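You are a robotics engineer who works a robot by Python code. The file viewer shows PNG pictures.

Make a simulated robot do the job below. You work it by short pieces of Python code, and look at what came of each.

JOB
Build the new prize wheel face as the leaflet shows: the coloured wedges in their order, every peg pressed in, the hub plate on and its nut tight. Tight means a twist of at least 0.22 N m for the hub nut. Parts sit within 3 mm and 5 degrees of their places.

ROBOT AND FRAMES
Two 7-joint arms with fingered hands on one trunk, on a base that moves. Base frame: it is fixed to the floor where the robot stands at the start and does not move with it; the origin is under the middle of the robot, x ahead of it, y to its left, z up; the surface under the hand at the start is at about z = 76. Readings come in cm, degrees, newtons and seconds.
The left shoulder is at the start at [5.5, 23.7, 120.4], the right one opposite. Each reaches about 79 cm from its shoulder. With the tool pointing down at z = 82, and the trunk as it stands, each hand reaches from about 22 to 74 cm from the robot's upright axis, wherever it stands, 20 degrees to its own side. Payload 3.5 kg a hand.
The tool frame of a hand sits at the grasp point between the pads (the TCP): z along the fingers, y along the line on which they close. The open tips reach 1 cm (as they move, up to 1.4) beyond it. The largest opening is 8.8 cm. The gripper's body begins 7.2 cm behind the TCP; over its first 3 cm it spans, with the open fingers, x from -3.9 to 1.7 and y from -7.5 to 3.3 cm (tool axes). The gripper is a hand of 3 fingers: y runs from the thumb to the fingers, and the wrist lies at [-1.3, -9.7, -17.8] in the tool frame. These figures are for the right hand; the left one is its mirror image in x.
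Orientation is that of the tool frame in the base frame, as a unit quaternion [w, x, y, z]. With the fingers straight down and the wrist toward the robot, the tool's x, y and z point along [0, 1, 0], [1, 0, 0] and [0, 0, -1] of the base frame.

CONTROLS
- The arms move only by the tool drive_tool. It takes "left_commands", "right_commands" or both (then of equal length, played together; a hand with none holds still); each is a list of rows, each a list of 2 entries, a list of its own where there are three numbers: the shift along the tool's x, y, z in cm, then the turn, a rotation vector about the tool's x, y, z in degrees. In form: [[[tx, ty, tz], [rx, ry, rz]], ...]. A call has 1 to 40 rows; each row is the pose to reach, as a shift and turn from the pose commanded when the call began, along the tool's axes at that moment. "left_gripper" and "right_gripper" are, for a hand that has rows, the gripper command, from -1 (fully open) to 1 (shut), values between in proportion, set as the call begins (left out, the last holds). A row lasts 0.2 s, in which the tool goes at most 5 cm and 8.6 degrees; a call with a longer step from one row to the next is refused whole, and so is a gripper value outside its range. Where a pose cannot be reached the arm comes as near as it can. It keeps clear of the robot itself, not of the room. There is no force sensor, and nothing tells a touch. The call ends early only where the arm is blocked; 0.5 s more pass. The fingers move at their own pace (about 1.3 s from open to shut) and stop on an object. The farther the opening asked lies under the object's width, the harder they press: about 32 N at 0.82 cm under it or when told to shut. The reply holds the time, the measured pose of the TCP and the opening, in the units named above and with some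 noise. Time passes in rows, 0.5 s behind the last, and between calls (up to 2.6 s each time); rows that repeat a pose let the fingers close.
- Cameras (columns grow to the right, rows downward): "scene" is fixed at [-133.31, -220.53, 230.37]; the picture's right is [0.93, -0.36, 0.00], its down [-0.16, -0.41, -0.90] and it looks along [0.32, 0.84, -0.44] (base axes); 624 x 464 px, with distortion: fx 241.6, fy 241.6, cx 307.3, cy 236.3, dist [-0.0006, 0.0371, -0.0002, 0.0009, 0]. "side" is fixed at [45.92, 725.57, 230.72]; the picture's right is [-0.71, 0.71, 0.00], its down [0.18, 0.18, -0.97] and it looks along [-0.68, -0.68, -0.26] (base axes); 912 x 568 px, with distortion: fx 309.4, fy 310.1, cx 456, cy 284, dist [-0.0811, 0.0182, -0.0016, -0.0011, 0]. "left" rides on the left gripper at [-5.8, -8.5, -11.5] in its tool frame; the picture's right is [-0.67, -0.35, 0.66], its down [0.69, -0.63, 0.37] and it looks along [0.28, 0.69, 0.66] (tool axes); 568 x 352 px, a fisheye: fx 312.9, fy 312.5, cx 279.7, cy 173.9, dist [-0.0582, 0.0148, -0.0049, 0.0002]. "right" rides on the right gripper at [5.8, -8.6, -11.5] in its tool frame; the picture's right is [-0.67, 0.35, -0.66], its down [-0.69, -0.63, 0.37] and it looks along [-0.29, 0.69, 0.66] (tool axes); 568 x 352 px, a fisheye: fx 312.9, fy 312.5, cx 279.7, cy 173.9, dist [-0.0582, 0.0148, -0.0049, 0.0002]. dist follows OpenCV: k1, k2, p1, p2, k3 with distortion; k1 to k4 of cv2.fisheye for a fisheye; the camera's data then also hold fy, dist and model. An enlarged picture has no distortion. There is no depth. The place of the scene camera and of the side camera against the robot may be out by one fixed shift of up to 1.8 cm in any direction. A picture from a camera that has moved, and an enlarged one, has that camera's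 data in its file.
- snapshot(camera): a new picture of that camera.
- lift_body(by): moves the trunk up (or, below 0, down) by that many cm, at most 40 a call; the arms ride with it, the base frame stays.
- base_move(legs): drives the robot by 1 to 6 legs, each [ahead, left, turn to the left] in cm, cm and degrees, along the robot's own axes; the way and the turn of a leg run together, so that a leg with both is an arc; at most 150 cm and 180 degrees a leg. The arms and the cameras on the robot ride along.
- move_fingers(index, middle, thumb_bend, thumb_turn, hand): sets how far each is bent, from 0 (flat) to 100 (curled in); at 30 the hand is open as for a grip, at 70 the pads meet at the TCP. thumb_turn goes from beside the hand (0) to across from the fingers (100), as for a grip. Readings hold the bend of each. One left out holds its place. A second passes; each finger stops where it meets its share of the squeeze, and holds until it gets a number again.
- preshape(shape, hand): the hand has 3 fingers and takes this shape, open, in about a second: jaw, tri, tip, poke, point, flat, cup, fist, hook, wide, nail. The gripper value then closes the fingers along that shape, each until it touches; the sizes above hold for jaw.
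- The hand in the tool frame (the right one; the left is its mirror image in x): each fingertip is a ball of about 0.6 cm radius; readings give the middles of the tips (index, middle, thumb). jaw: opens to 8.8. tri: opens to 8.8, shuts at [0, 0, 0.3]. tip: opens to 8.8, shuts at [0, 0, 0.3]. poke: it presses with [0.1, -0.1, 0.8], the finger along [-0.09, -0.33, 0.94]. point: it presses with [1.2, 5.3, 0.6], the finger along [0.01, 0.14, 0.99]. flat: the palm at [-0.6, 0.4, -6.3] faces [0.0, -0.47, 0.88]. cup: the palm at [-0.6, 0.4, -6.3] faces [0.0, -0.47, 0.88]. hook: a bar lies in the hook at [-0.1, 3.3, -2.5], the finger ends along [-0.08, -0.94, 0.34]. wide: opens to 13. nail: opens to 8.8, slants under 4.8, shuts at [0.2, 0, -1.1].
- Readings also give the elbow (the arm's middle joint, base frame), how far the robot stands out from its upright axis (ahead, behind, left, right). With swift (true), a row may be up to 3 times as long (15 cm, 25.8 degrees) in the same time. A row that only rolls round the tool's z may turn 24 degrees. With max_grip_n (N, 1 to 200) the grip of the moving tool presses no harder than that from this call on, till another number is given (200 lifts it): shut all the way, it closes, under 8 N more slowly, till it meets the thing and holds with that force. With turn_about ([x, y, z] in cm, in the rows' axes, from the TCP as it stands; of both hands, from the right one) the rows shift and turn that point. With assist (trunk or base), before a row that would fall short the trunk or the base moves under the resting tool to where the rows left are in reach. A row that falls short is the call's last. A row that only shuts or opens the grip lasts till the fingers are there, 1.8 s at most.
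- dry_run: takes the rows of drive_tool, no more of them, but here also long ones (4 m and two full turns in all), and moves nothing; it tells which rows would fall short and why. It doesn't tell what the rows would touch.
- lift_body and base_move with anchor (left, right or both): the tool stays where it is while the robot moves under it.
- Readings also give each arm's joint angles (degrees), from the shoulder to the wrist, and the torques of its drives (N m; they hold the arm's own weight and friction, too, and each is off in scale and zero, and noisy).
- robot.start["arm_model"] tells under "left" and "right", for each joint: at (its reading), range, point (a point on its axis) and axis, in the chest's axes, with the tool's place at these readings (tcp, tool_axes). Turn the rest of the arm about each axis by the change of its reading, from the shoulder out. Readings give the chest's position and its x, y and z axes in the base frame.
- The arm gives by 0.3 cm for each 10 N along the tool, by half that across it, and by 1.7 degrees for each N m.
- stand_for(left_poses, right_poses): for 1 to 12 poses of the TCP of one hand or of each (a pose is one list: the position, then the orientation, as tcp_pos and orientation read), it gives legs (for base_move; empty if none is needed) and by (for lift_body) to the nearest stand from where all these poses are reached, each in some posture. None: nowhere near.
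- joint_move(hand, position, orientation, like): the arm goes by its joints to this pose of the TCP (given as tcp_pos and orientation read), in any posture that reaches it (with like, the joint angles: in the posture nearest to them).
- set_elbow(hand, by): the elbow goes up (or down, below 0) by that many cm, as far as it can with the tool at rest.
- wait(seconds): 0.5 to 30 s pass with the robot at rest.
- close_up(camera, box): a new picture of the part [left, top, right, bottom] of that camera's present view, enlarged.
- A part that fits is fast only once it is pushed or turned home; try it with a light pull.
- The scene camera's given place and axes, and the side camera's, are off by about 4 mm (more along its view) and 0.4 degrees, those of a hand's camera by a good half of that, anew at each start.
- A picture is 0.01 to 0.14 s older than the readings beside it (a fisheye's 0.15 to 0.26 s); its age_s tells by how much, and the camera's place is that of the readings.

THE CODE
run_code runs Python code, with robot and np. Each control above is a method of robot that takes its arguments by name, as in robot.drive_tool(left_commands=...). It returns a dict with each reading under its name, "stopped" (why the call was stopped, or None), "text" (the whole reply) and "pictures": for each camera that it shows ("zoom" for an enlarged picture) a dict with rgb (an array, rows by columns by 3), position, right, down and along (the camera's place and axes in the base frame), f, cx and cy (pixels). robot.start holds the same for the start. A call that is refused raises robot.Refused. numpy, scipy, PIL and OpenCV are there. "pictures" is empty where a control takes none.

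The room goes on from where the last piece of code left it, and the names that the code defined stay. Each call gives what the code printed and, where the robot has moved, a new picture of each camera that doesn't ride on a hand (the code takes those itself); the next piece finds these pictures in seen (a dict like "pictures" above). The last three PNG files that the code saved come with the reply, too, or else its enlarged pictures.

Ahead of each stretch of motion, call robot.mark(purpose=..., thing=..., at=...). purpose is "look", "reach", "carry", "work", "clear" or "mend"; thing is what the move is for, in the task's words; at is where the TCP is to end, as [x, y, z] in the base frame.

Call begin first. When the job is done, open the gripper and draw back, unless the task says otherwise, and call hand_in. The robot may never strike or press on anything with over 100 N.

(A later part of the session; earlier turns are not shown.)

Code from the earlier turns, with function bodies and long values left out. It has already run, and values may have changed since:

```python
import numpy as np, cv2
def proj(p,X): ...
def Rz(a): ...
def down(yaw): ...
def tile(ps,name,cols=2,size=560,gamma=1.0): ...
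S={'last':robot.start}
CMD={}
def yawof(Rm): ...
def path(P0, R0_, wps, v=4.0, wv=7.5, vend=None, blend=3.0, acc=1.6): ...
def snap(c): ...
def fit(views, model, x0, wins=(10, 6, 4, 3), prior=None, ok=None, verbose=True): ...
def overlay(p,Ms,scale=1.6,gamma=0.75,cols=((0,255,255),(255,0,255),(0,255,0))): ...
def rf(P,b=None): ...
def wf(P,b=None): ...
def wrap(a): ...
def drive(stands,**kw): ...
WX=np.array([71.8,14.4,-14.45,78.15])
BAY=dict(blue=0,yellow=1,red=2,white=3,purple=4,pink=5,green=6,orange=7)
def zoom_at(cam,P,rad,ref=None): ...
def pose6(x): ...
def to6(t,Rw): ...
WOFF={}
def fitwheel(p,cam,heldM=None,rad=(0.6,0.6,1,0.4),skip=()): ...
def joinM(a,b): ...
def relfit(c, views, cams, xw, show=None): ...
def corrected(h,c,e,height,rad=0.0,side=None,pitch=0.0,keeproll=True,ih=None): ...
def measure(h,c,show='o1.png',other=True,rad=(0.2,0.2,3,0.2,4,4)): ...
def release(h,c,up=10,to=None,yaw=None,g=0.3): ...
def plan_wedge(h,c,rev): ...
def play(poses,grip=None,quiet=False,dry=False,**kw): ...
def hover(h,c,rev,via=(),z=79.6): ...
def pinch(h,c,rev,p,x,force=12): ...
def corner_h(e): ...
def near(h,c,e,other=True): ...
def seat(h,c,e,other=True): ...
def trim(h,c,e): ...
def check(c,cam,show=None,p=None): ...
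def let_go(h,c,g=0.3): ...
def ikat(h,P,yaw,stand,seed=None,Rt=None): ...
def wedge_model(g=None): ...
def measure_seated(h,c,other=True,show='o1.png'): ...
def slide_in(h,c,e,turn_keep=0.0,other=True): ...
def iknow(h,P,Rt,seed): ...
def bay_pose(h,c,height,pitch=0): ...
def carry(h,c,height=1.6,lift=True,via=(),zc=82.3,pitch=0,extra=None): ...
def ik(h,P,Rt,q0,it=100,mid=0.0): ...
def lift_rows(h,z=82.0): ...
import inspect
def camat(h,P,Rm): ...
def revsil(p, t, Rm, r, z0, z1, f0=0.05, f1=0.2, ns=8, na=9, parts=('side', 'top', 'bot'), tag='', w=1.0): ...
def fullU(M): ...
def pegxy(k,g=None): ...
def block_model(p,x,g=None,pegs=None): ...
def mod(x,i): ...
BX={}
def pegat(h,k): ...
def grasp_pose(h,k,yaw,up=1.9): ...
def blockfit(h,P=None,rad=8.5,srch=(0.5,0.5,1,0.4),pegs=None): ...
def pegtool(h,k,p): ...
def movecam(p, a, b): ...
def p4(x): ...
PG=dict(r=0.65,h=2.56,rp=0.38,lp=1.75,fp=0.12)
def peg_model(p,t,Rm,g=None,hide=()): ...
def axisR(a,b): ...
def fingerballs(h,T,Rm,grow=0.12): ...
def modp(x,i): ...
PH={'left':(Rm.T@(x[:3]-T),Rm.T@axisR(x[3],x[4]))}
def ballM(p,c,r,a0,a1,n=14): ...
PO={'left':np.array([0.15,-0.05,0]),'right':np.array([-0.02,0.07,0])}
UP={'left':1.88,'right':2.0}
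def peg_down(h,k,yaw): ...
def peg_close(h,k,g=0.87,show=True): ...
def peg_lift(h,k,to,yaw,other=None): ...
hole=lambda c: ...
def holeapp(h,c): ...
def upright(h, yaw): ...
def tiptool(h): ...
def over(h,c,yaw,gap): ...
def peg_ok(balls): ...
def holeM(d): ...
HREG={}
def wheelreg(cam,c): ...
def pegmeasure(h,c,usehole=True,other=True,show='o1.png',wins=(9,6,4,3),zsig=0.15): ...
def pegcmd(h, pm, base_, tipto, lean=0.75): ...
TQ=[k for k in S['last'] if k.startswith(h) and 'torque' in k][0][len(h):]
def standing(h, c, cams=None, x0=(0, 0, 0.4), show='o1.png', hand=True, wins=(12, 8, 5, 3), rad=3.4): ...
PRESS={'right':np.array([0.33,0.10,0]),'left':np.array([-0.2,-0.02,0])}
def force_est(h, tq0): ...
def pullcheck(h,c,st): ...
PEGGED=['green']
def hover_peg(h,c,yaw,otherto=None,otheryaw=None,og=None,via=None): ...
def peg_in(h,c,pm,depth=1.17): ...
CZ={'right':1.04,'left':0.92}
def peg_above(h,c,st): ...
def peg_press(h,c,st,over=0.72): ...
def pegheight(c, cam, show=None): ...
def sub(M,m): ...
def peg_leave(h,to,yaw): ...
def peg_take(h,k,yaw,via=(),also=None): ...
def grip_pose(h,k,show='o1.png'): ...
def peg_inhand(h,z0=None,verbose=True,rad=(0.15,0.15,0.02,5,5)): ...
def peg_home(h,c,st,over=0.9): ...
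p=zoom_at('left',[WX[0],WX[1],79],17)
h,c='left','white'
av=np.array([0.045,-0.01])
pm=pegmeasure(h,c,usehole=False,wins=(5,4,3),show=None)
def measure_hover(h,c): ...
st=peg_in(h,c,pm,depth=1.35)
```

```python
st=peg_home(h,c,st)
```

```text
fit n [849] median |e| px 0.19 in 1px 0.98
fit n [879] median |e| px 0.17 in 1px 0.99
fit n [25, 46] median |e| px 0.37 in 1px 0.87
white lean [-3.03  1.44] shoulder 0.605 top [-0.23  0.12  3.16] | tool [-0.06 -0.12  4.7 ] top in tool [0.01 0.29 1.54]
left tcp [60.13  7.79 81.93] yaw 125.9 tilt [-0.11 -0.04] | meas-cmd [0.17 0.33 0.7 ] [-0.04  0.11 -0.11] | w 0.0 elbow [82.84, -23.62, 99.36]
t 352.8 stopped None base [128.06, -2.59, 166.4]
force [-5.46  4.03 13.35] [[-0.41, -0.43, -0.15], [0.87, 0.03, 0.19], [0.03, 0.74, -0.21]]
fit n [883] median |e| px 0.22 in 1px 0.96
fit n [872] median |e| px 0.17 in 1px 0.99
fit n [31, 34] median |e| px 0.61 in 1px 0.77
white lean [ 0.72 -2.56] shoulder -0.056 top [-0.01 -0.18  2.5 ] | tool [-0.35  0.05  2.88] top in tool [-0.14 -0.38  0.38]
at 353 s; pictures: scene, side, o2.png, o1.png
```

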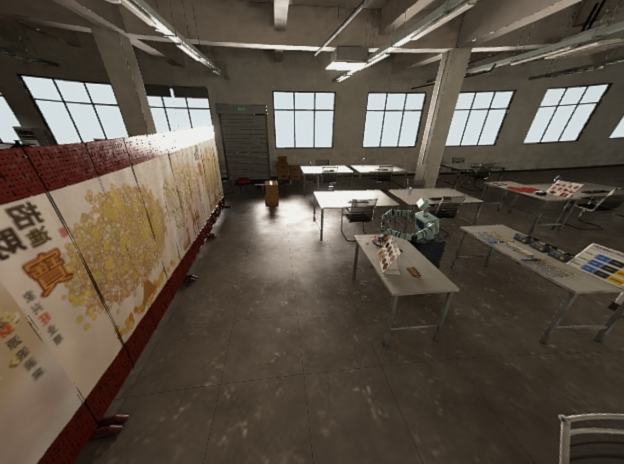

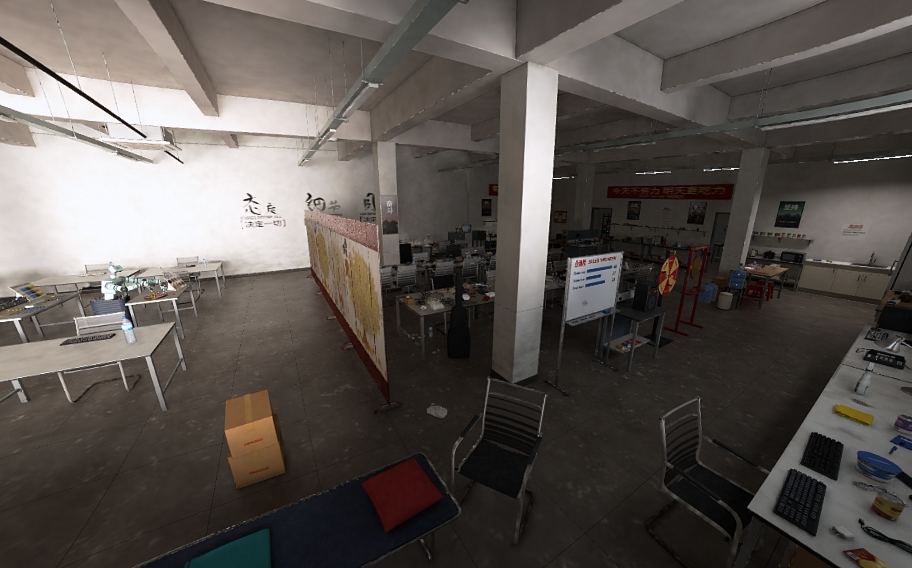

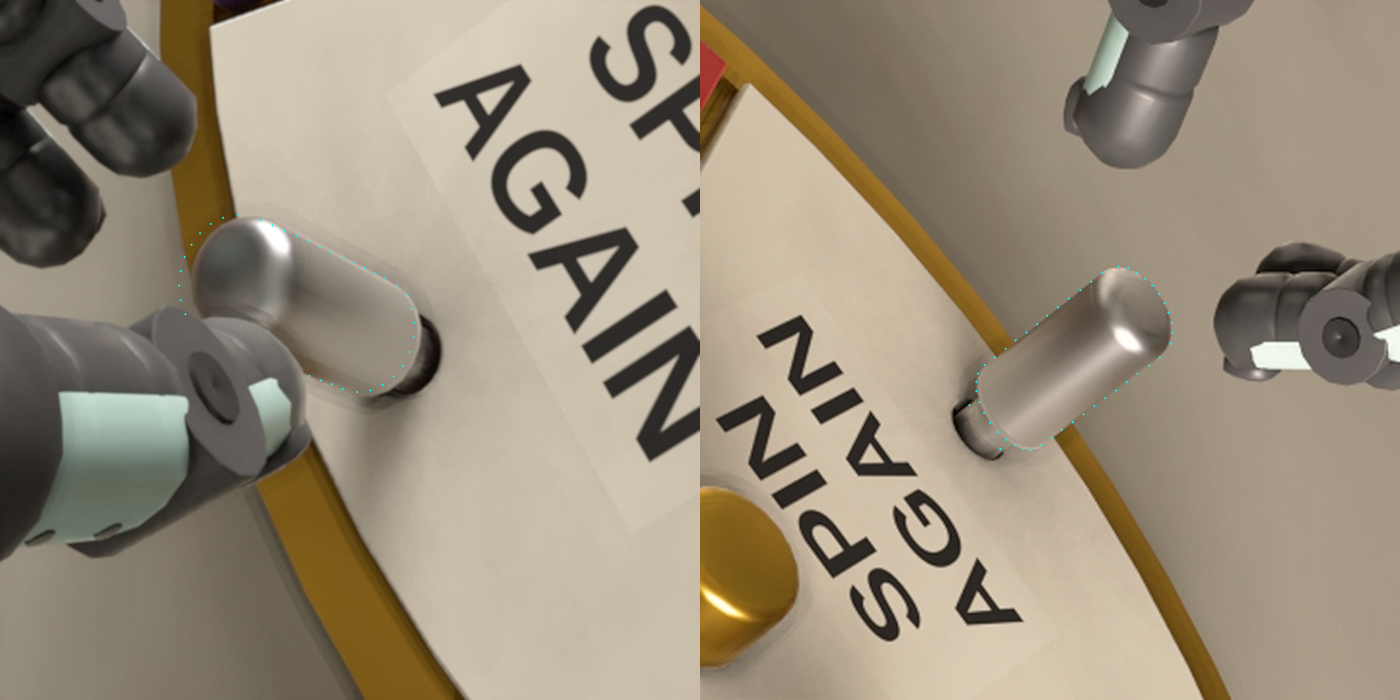

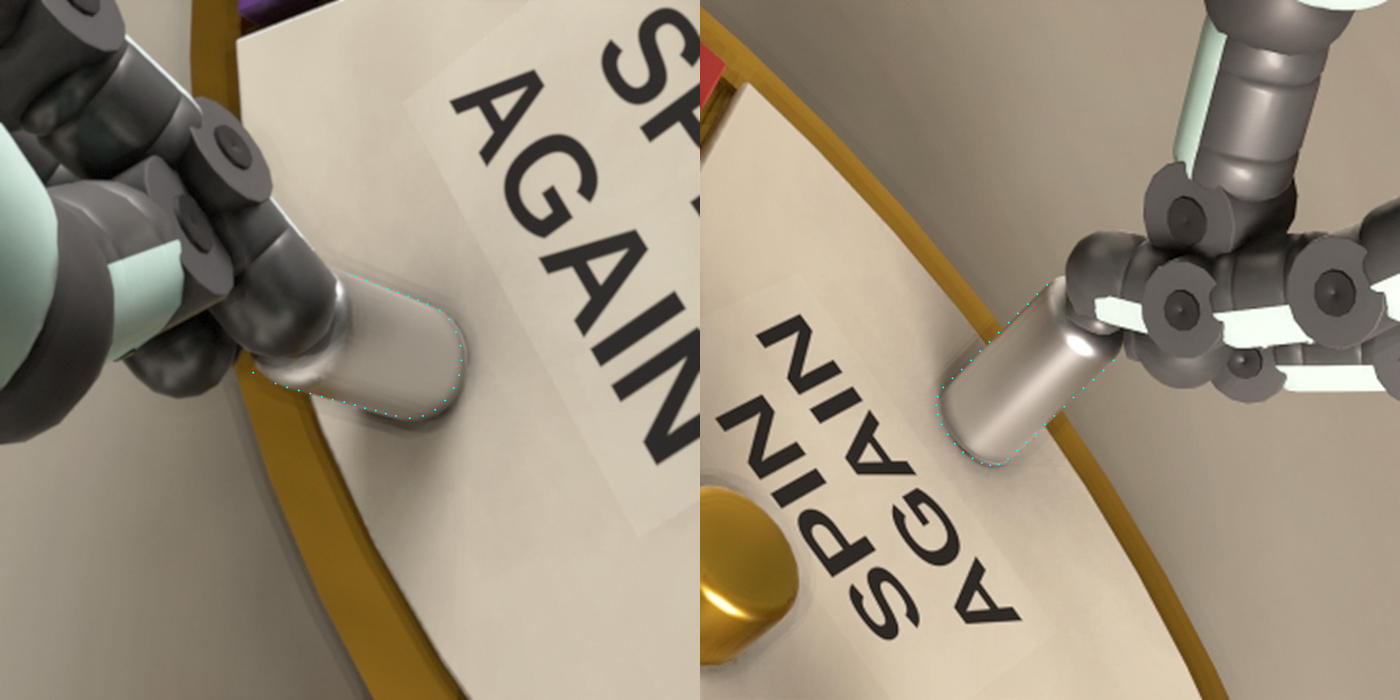

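```python
PEGGED.append('white')
ps=peg_leave('left',wf([53,15,88]),166-45); play({'left':ps+[ps[-1]]})
def pegheights(cs,cams=('left','right'),show='o2.png'):
    regs={}; ims=[]
    for cam in cams:
        p=zoom_at(cam,[WOFF[cam][0],WOFF[cam][1],79],17); xw,Ml=fitwheel(p,cam,rad=(0.7,0.7,1,0.4)); regs[cam]=xw
    for c in cs:
        V=[]
        for cam in cams:
            xw=regs[cam]; t,Rw=pose6(xw); reg=(t+Rw@(Rz(-45*BAY[c])@[13.5,0,0.77]),Rw@Rz(-xw[2])); s=snap(cam); uv=proj(s,reg[0]+[0,0,1.5])[0]
            if not(5<uv[0]<563 and 5<uv[1]<347): continue
            v=movecam(zoom_at(cam,reg[0]+[0,0,1.3],2.4),reg,(np.zeros(3),np.eye(3))); V.append((cam,v))
        for cam,v in V:
            def m(x,i):
                M=revsil(v,np.array([x[1],x[2],x[0]]),np.eye(3),0.65,0,PG['h'],f1=0.2,ns=10,na=15,parts=('side','top'),tag='body'); return M
            x=fit([v],m,[0,0,0],wins=(10,6,4,3),prior=lambda x:x[1:]/0.004,verbose=False); print(c,cam,x.round(3)); ims.append(overlay(v,m(x,0)))
    if show and ims: tile(ims,show,cols=4,size=400)
pegheights(PEGGED)
```

```text
left tcp [73.12 -4.62 88.23] yaw 121.2 tilt [-0.16 -0.28] | meas-cmd [0.1  0.09 0.23] [-0.28  0.16  0.21] | w 0.0 elbow [87.62, -40.03, 103.49]
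t 355.6 stopped None base [128.06, -2.59, 166.4]
fit n [1195] median |e| px 0.21 in 1px 0.96
fit n [1171] median |e| px 0.16 in 1px 0.96
green right [ 0.1  -0.   -0.01]
red left [ 0. -0. -0.]
red right [ 0.06  0.   -0.  ]
pink left [-0.02  0.    0.  ]
Traceback (most recent call last):
  File "code135", line 18, in <module>
    pegheights(PEGGED)
    ~~~~~~~~~~^^^^^^^^
  File "code135", line 16, in pegheights
    x=fit([v],m,[0,0,0],wins=(10,6,4,3),prior=lambda x:x[1:]/0.004,verbose=False); print(c,cam,x.round(3)); ims.append(overlay(v,m(x,0)))
  File "code15", line 64, in fit
    e=res(x); wr=1/np.sqrt(1+(e/max(0.5,win/5))**2)
  File "code15", line 62, in res
    return np.concatenate(o)
           ~~~~~~~~~~~~~~^^^
ValueError: need at least one array to concatenate
at 356 s; pictures: scene, side, 996_zoom.png, 999_zoom.png, 1002_zoom.png
```

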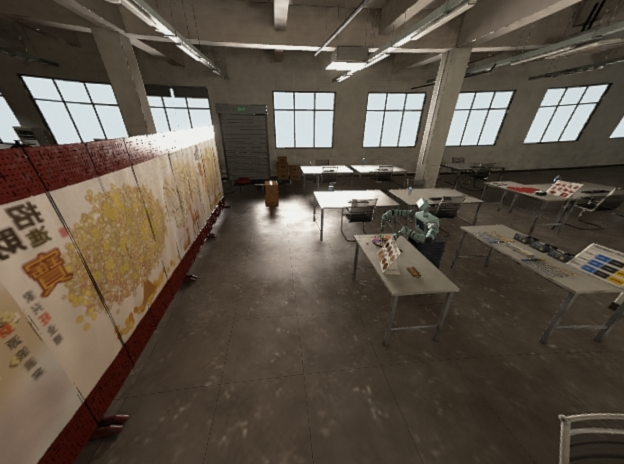

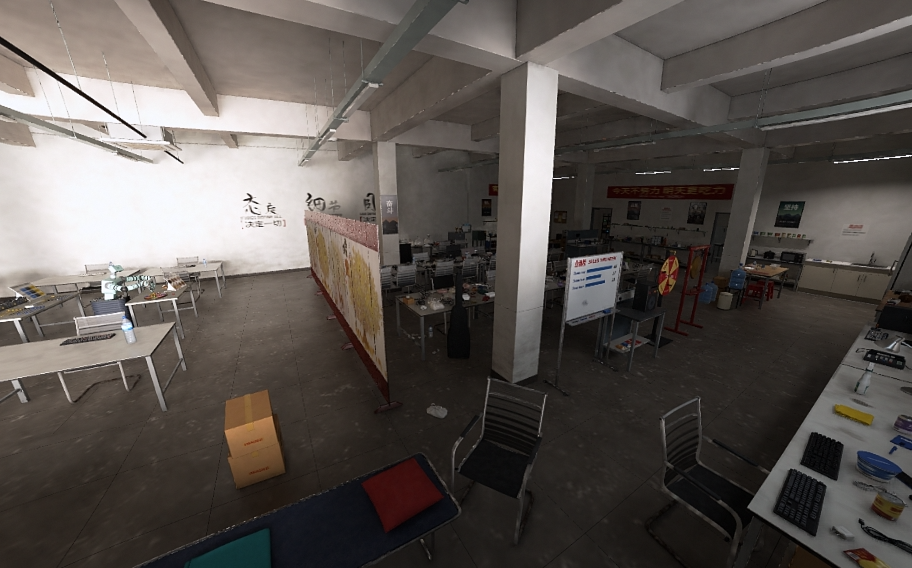

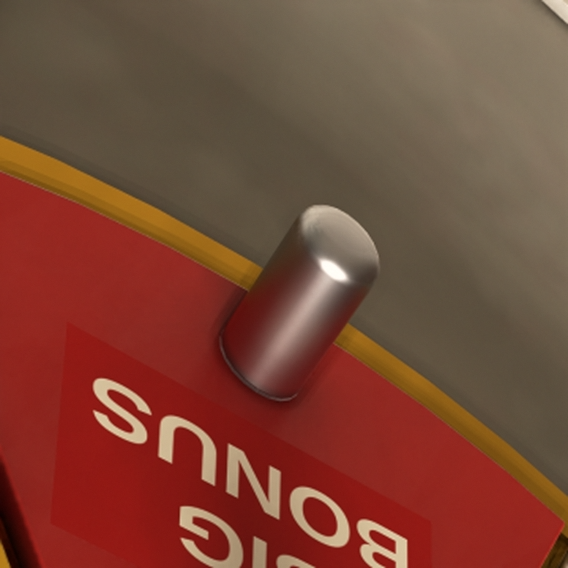

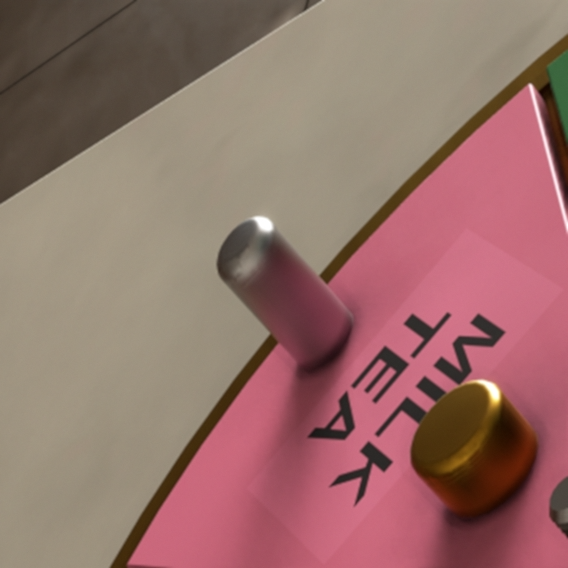

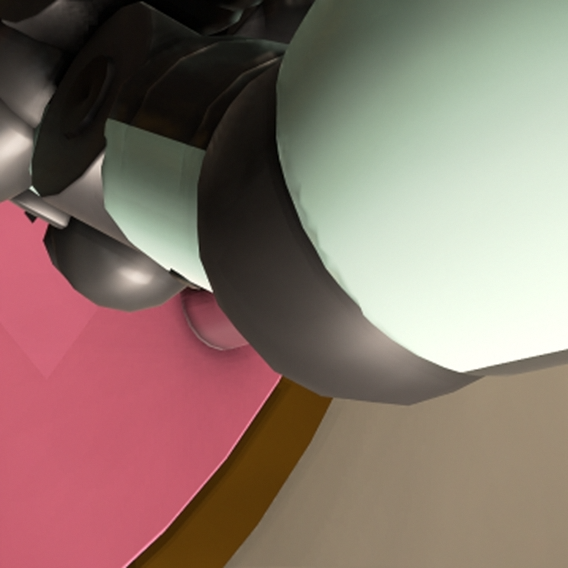

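```python
src=inspect.getsource(pegheights).replace("x=fit([v],m,[0,0,0],wins=(10,6,4,3),prior=lambda x:x[1:]/0.004,verbose=False); print(c,cam,x.round(3)); ims.append(overlay(v,m(x,0)))","""try: x=fit([v],m,[0,0,0],wins=(10,6,4,3),prior=lambda x:x[1:]/0.004,verbose=False); print(c,cam,'%.3f'%x[0]); ims.append(overlay(v,m(x,0)))
            except ValueError: print(c,cam,'hidden')""")
exec(src)
pegheights(['white','red','green'])
```

```text
fit n [1189] median |e| px 0.21 in 1px 0.96
fit n [1174] median |e| px 0.16 in 1px 0.96
white left -0.049
white right 0.048
red left 0.000
red right 0.051
green right 0.082
at 356 s; pictures: o2.png
```

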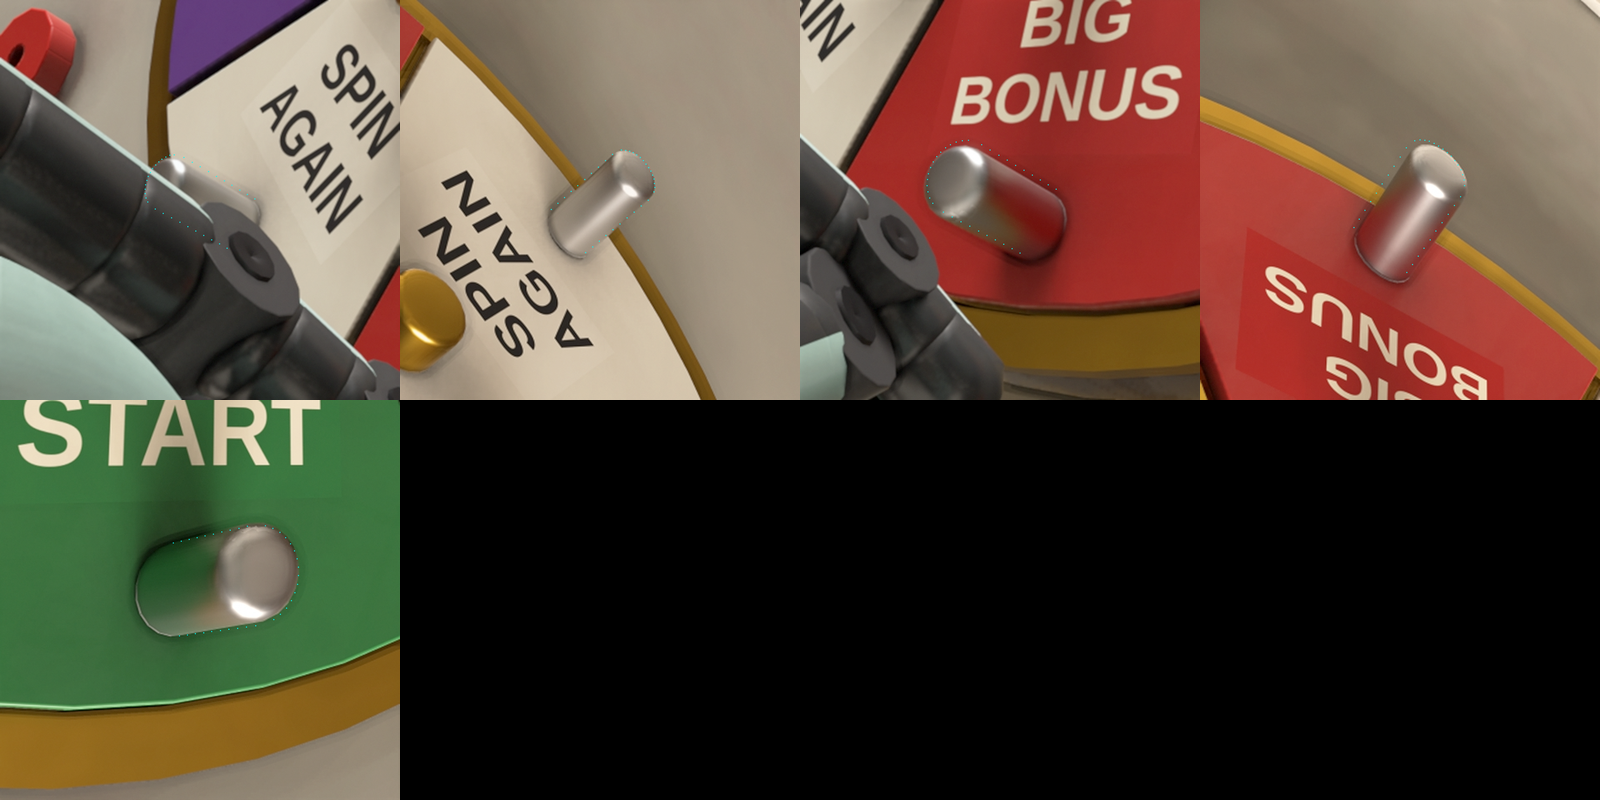

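```python
robot.mark(purpose='reach',thing='pegs',at=[float(a) for a in pegat('left',(0,3))+[0,0,8]])
drive([(124.9,-29.8,166.0)])
for cam in('left','right'): p=blockfit(cam,srch=(1.0,1.0,1.5,0.4)); print(BX[cam],rf(pegat(cam,(0,3))))
peg_take('left',(0,3),166-45); gp=grip_pose('left',(0,3))
```

```text
legs [[0.19, 58.27, -0.4]]
at v,u [124.61 -29.11] heading 166.2 stopped None t 359.0
fit n [193] median |e| px 0.22 in 1px 0.91
[ 57.84 -56.39 -14.46  78.2 ] [52.95 16.85 78.2 ]
fit n [192] median |e| px 0.25 in 1px 0.96
[ 57.28 -56.79 -14.67  77.81] [53.42 17.37 77.81]
fit n [192] median |e| px 0.21 in 1px 0.94
fit n [177] median |e| px 0.20 in 1px 0.91
peg in tool [ 0.21 -0.15  1.82] off [ 0.06 -0.1  -0.06]
trimmed
0.75 [[-0.54, 0.63, 0.22], [0.88, 1.08, 0.31], [-0.09, -0.84, 0.22]]
fit n [175] median |e| px 0.21 in 1px 0.90
[ 0.19 -0.14  1.82]
fit n [189] median |e| px 0.21 in 1px 0.88
fit n [175] median |e| px 0.22 in 1px 0.90
fit n [189] median |e| px 0.17 in 1px 0.88
fit n [22, 12] median |e| px 0.41 in 1px 0.79
hole [ 0.19 -0.14  1.82] foot [ 0.2  -0.1   1.76] lean [0.28 1.  ] at the tips [ 0.21 -0.07  0.3 ]
at 362 s; pictures: scene, side, o1.png
```

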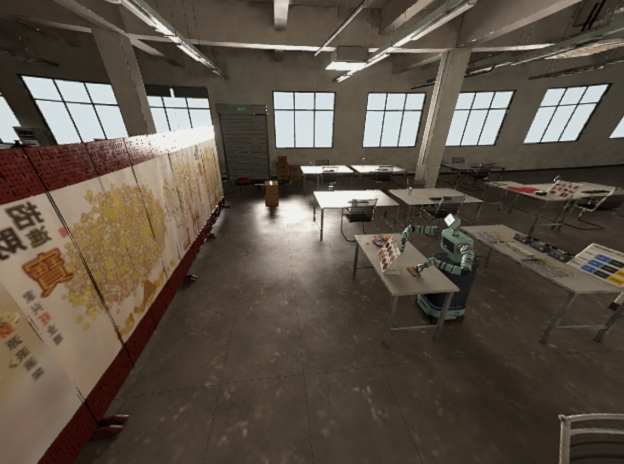

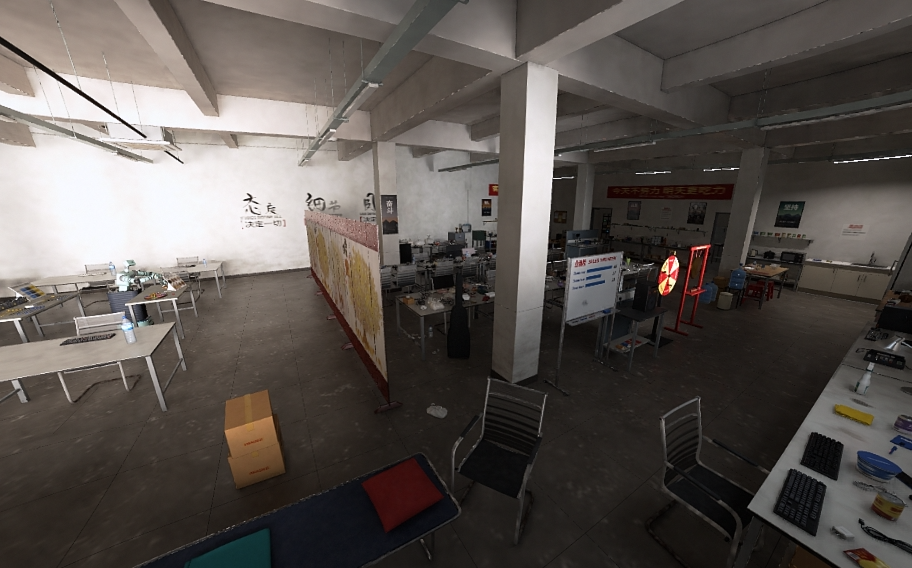

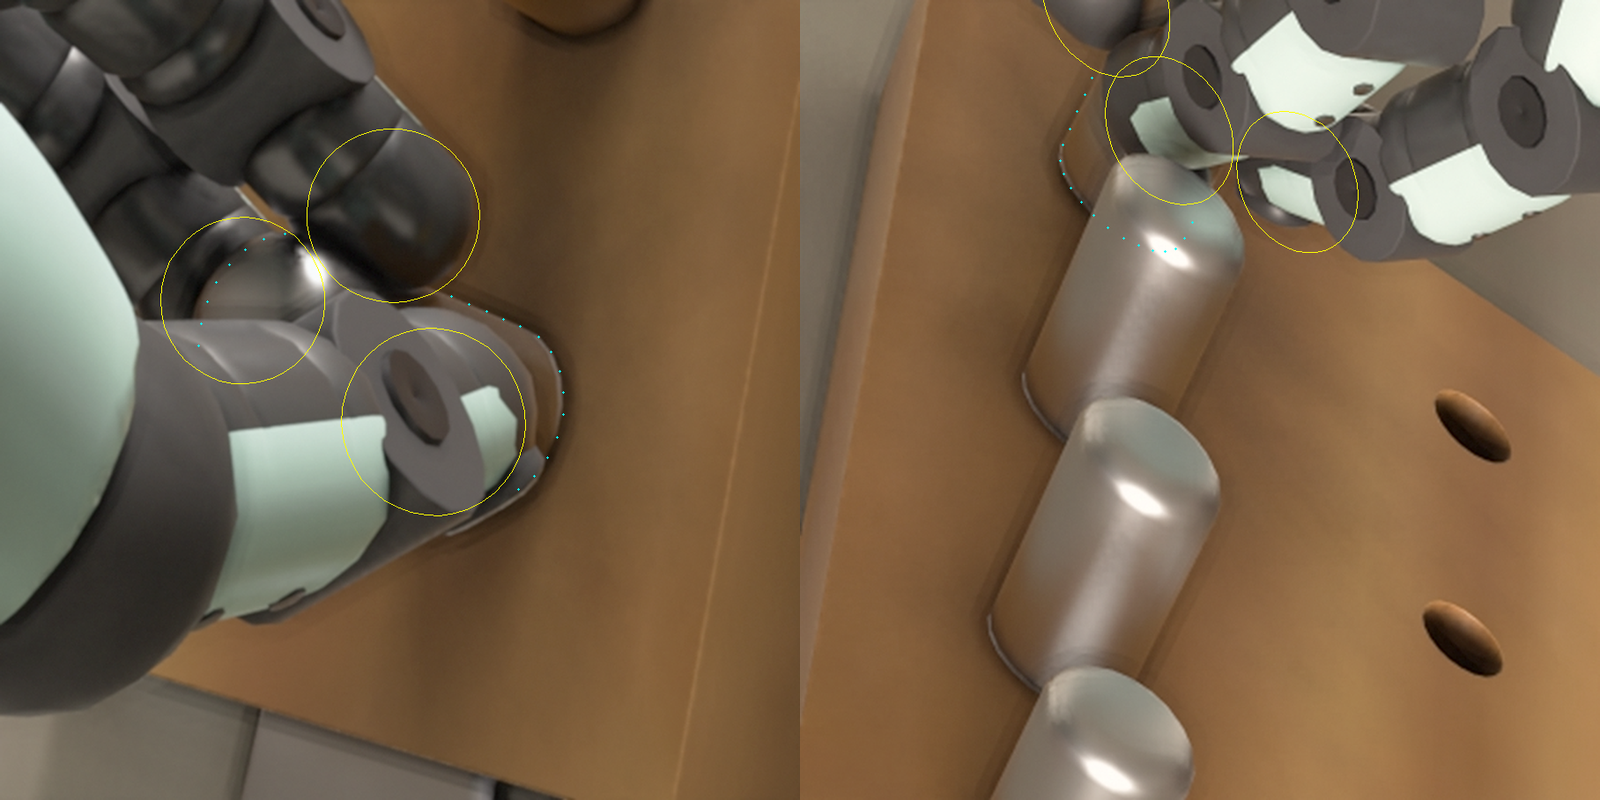

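```python
PH['left']=gp
Pg,Rg=grasp_pose('right',(0,0),166+45,UP['right'])
po=path(*CMD['right'],[(Pg+[0,0,7]+Rg@[0,-2,0],Rg),(Pg+[0,0,4.5],Rg)],v=3,acc=1.2,blend=2); po=po+[po[-1]]*2
peg_lift('left',(0,3),wf([52,24,88]),166-50,other=po)
peg_take('right',(0,0),166+45); gp=grip_pose('right',(0,0))
```

```text
left tcp [ 57.66 -69.56  88.14] yaw 116.1 tilt [-0.16  0.2 ] | meas-cmd [ 0.01 -0.29  0.14] [0.2  0.16 0.13] | w 0.79 elbow [78.9, -101.92, 105.42]
right tcp [ 60.59 -52.1   84.45] yaw -149.2 tilt [0.23 0.4 ] | meas-cmd [-0.01  0.01 -0.01] [ 0.4  -0.23 -0.23] | w 0.02 elbow [82.62, -20.82, 101.44]
t 366.0 stopped None base [113.87, -58.37, 166.2]
0.79 [[-0.5, 0.83, 0.19], [1.03, 1.01, 0.39], [-0.08, -0.99, 0.19]]
fit n [157] median |e| px 0.23 in 1px 0.97
fit n [142] median |e| px 0.20 in 1px 0.94
peg in tool [0.05 0.14 2.16] off [0.07 0.07 0.16]
trimmed
0.73 [[0.63, 0.51, 0.24], [-1.07, 0.94, 0.36], [-0.02, -0.78, 0.13]]
fit n [135] median |e| px 0.19 in 1px 0.93
[-0.07  0.03  2.13]
fit n [149] median |e| px 0.19 in 1px 0.87
fit n [136] median |e| px 0.19 in 1px 0.90
fit n [149] median |e| px 0.19 in 1px 0.91
fit n [14, 16] median |e| px 0.52 in 1px 0.80
hole [-0.06  0.03  2.13] foot [-0.15  0.19  2.04] lean [ 2.67 -4.53] at the tips [-0.07  0.05  0.31]
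at 370 s; pictures: scene, side, o1.png
```

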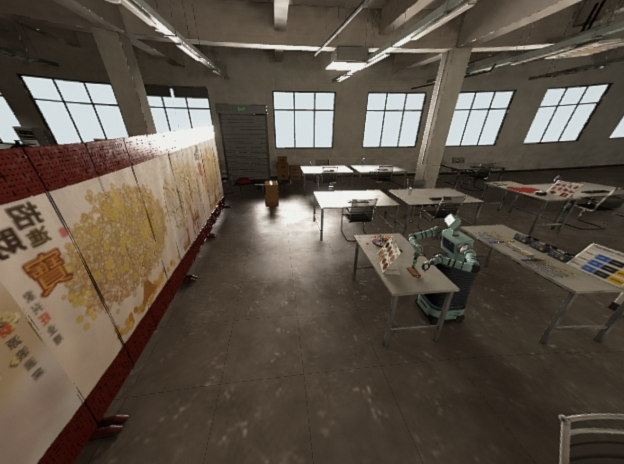

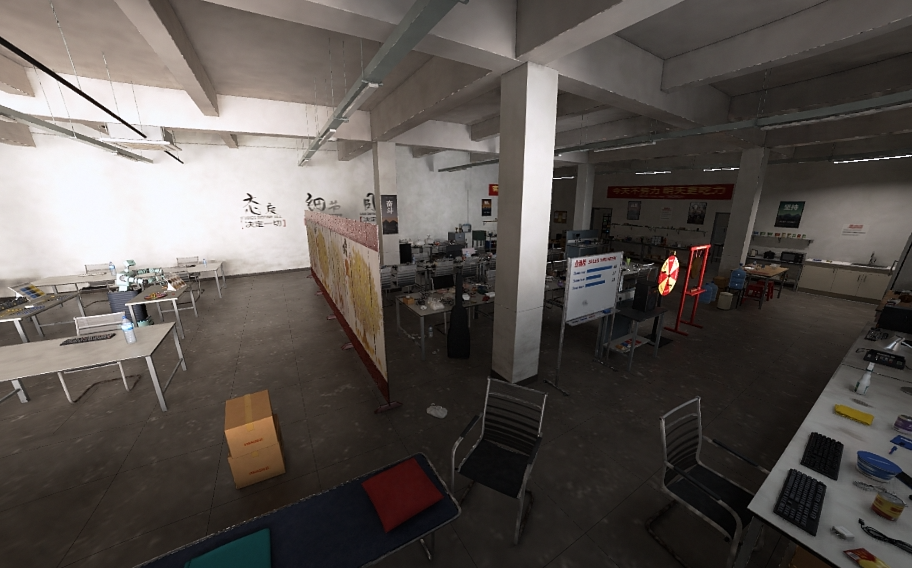

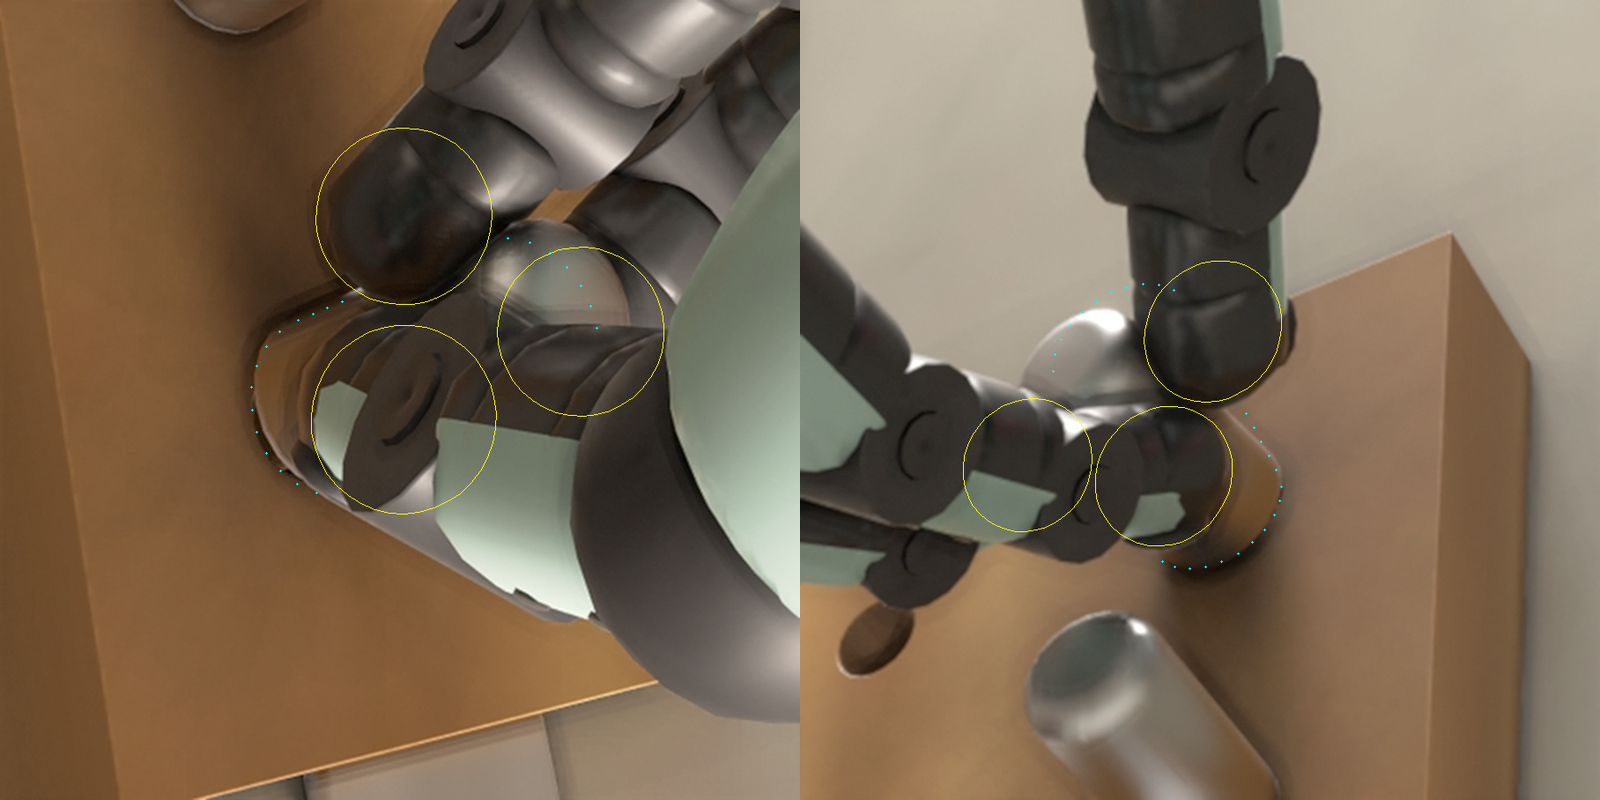

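```python
src=inspect.getsource(grip_pose).replace("x=fit(V,m,np.r_[f0,0,0],wins=(14,9,6,4,3),ok=ok,prior=lambda x:np.r_[(x[:3]-f0)/0.1,x[3:]/8])","ks=[ok(V[i],m(np.r_[f0,0,0],i)) for i in(0,1)]; pr=lambda x:np.r_[(x[:3]-f0)/0.1,x[3:]/8]; x=search(V,lambda x,i:sub(m(x,i),ks[i]),np.r_[f0,0,0],[0.18,0.18,0.1,8,8],n=4000,top=6,prior=pr,verbose=False); x=fit(V,m,x,wins=(4,3),ok=ok,prior=pr)")
exec(src); gp=grip_pose('right',(0,0))
```

```text
fit n [138] median |e| px 0.20 in 1px 0.95
fit n [151] median |e| px 0.20 in 1px 0.89
fit n [19, 23] median |e| px 0.34 in 1px 0.93
hole [-0.07  0.03  2.13] foot [-0.09  0.18  2.04] lean [-3.86  5.13] at the tips [-0.21  0.33  0.31]
at 370 s; pictures: o1.png
```

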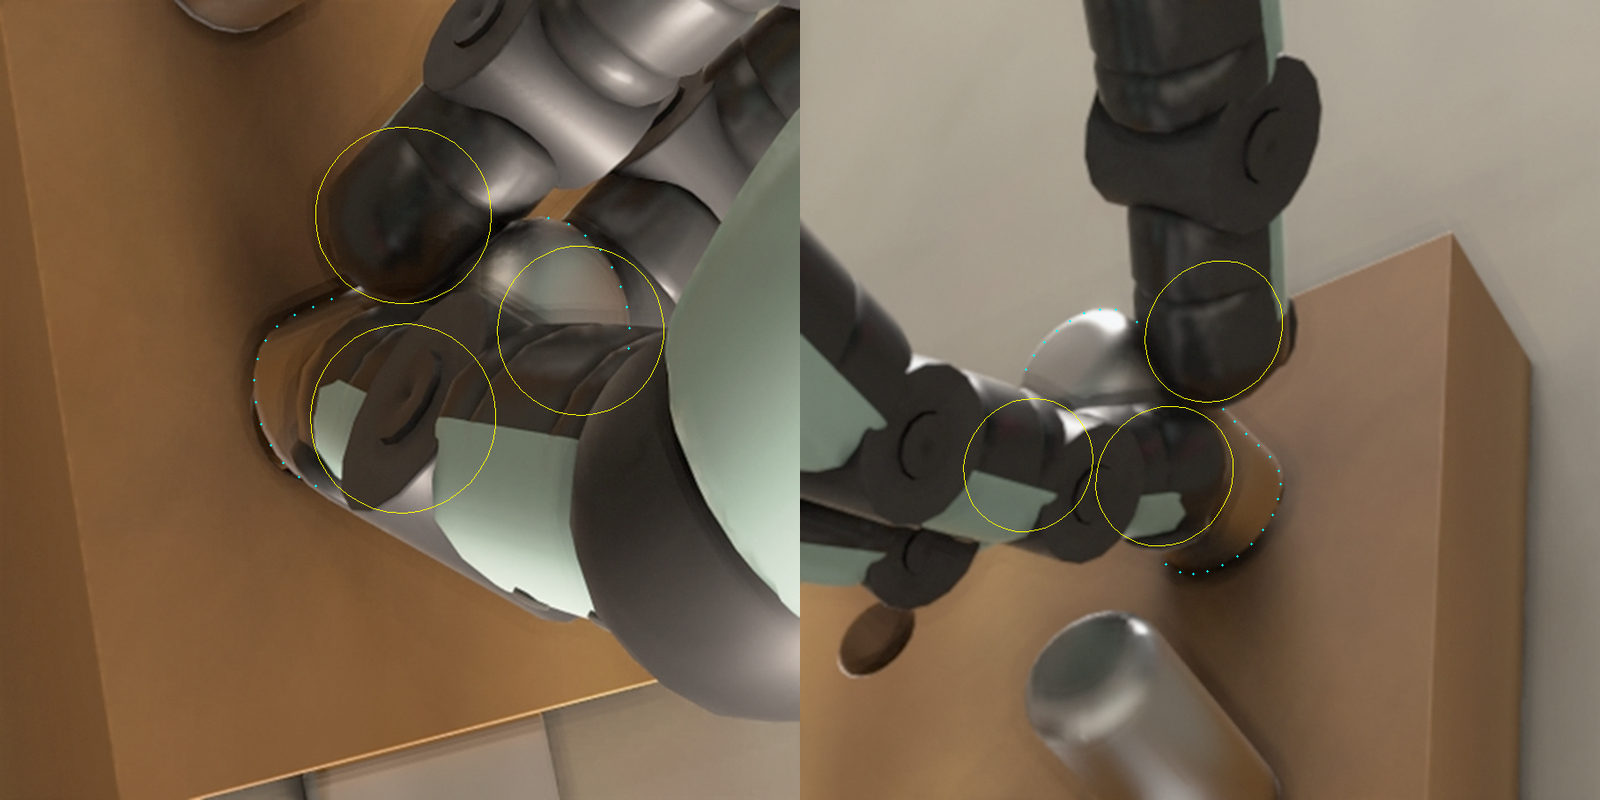

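```python
PH['right']=gp; PO['right']=np.array([-0.08,0.18,0]); PO['left']=np.array([0.17,-0.1,0])
peg_lift('right',(0,0),wf([56,-2,88]),166+35)
ims=[peg_inhand('left'),peg_inhand('right')]; tile(ims,'o1.png',size=700)
```

```text
right tcp [ 59.97 -43.01  88.08] yaw -159.0 tilt [-0.09  0.06] | meas-cmd [0.01 0.06 0.08] [0.06 0.09 0.03] | w 0.62 elbow [85.33, -15.02, 103.74]
t 372.6 stopped None base [113.87, -58.37, 166.2]
0.62 [[0.39, 0.6, 0.29], [-1.03, 0.94, 0.28], [0.01, -1.01, 0.2]]
fit n [40] median |e| px 0.34 in 1px 0.82
left foot [ 0.16 -0.24  1.76] lean deg [1.13 1.38] tip [ 0.13 -0.28  3.32] at the tips [ 0.19 -0.21  0.3 ]
fit n [40] median |e| px 0.19 in 1px 0.90
right foot [-0.14  0.12  2.04] lean deg [-2.56  0.66] tip [-0.07  0.1   3.6 ] at the tips [-0.22  0.14  0.3 ]
at 373 s; pictures: scene, side, o1.png
```

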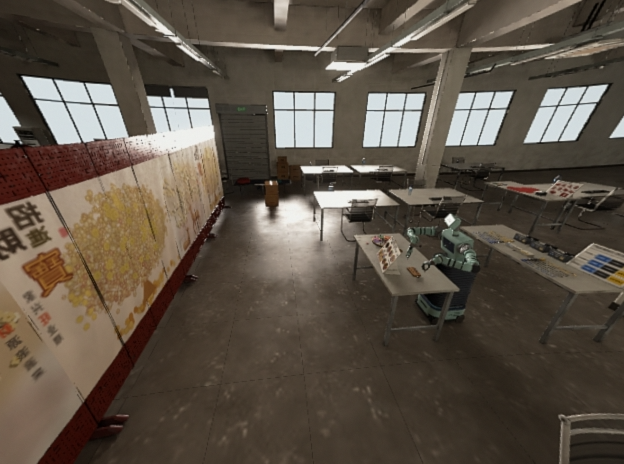

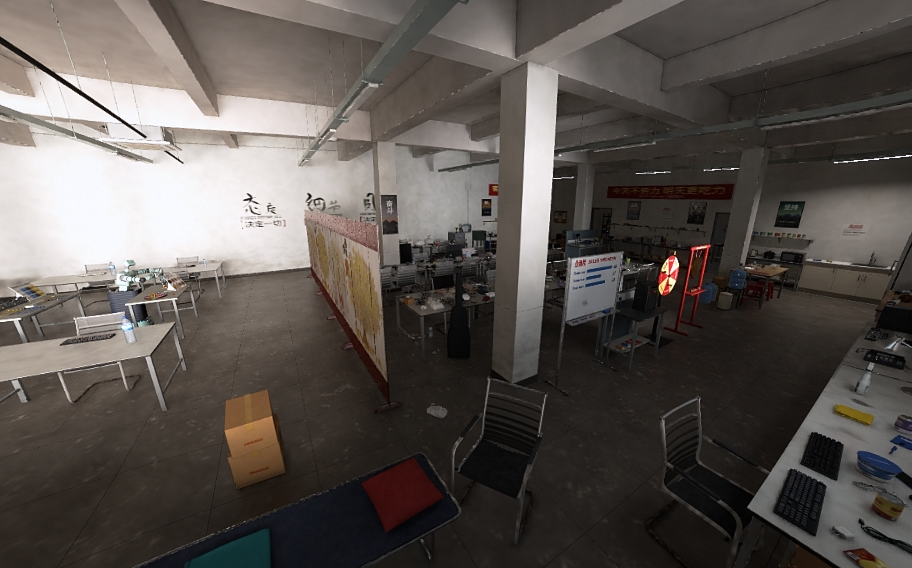

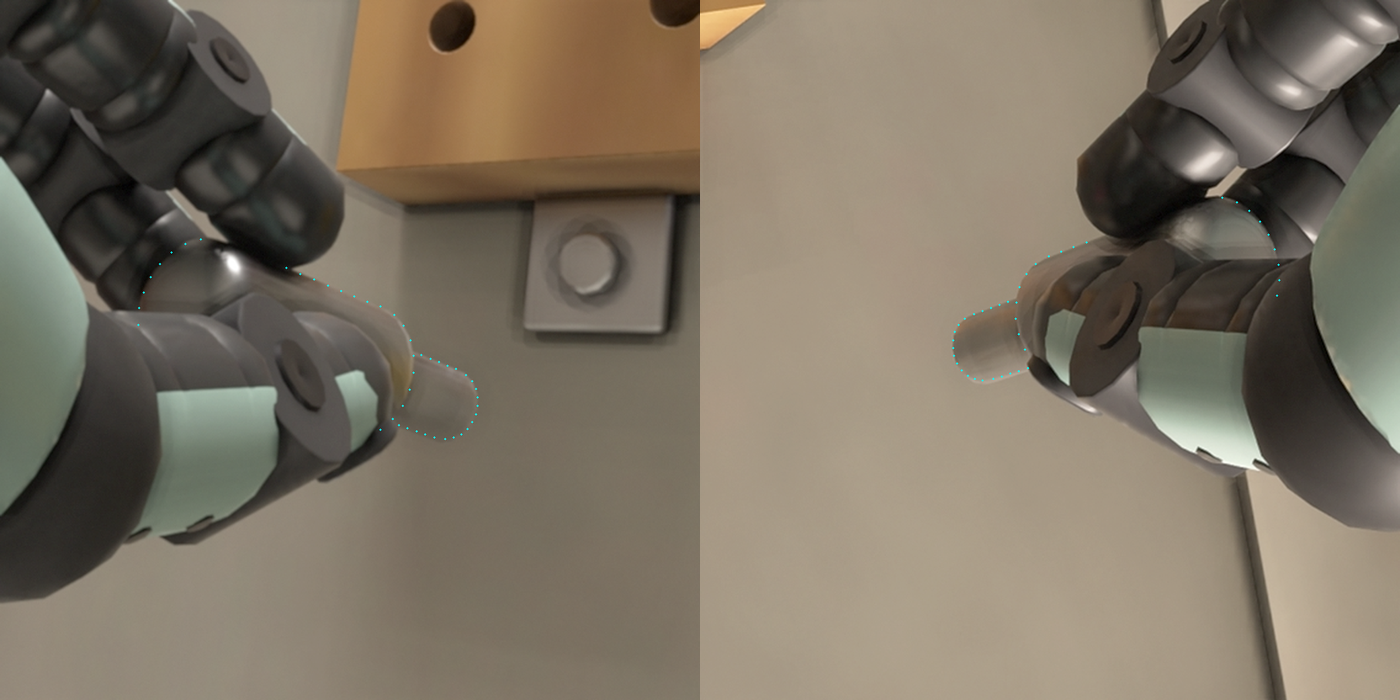

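```python
robot.mark(purpose='carry',thing='pegs',at=[float(a) for a in hole('purple')+[0,0,7]])
drive([(124.6,22,166.0)])
p=zoom_at('right',[WX[0],WX[1],79],17); xw,Ml=fitwheel(p,'right',rad=(1.0,1.0,1,0.4)); print(xw)
peg_inhand('right'); print(rf(hole('purple')),rf(hole('yellow')))
LO=wf([53,11,88]); print(proj(camat('left',LO,down(166-45)),hole('purple')))
hover_peg('right','purple',166+28,LO,166-45)
h,c='right','purple'; pm=measure_hover(h,c); print(S['last']['right_joint angles'])
```

```text
legs [[-0.08, -51.09, -0.2]]
at v,u [124.49  21.22] heading 166.0 stopped None t 376.1
fit n [1025] median |e| px 0.15 in 1px 0.99
[ 71.67  14.13 -14.43  77.96  -0.2   -0.13]
fit n [40] median |e| px 0.30 in 1px 0.93
right foot [-0.18 -0.    2.04] lean deg [-0.92 -0.24] tip [-0.16  0.01  3.6 ] at the tips [-0.21 -0.01  0.3 ]
[ 71.8  -10.23  78.95] [48.83 -0.51 78.95]
[[264.05  77.21]]
13 rows: every row is in reach
right tcp [58.52 17.22 83.55] yaw -165.9 tilt [-0.08  0.64] | meas-cmd [-0.12 -0.06 -0.08] [-0.31  0.09  0.06] | w 0.58 elbow [95.58, 29.23, 101.56]
left tcp [71.82 -7.19 87.93] yaw 120.7 tilt [ 0.06 -0.22] | meas-cmd [-0.01  0.19 -0.07] [-0.22 -0.06 -0.26] | w 0.65 elbow [83.92, -43.65, 103.07]
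t 380.0 stopped None base [125.92, -9.54, 166.0]
fit n [621] median |e| px 0.21 in 1px 0.98
fit n [955] median |e| px 0.16 in 1px 0.98
  wedge hole off right [ 0.08 -0.02]
  wedge hole off left [ 0.09 -0.04]
fit n [34, 55] median |e| px 0.26 in 1px 0.83
right purple tip [-0.37 -0.31  1.14] foot [-0.41 -0.25  2.7 ] lean [-1.55  2.09] | in hand [-0.2   0.15  2.21] [-3.24  0.96]
fit n [618] median |e| px 0.20 in 1px 0.98
fit n [953] median |e| px 0.16 in 1px 0.98
fit n [36, 55] median |e| px 0.38 in 1px 0.86
right purple tip [-0.37 -0.31  1.13] foot [-0.42 -0.24  2.68] lean [-1.82  2.53] | in hand [-0.2   0.16  2.22] [-3.72  1.1 ]
[85.2, 34.2, -57.8, 56.9, 84.3, -64.6, 28.6]
at 380 s; pictures: scene, side, o1.png
```

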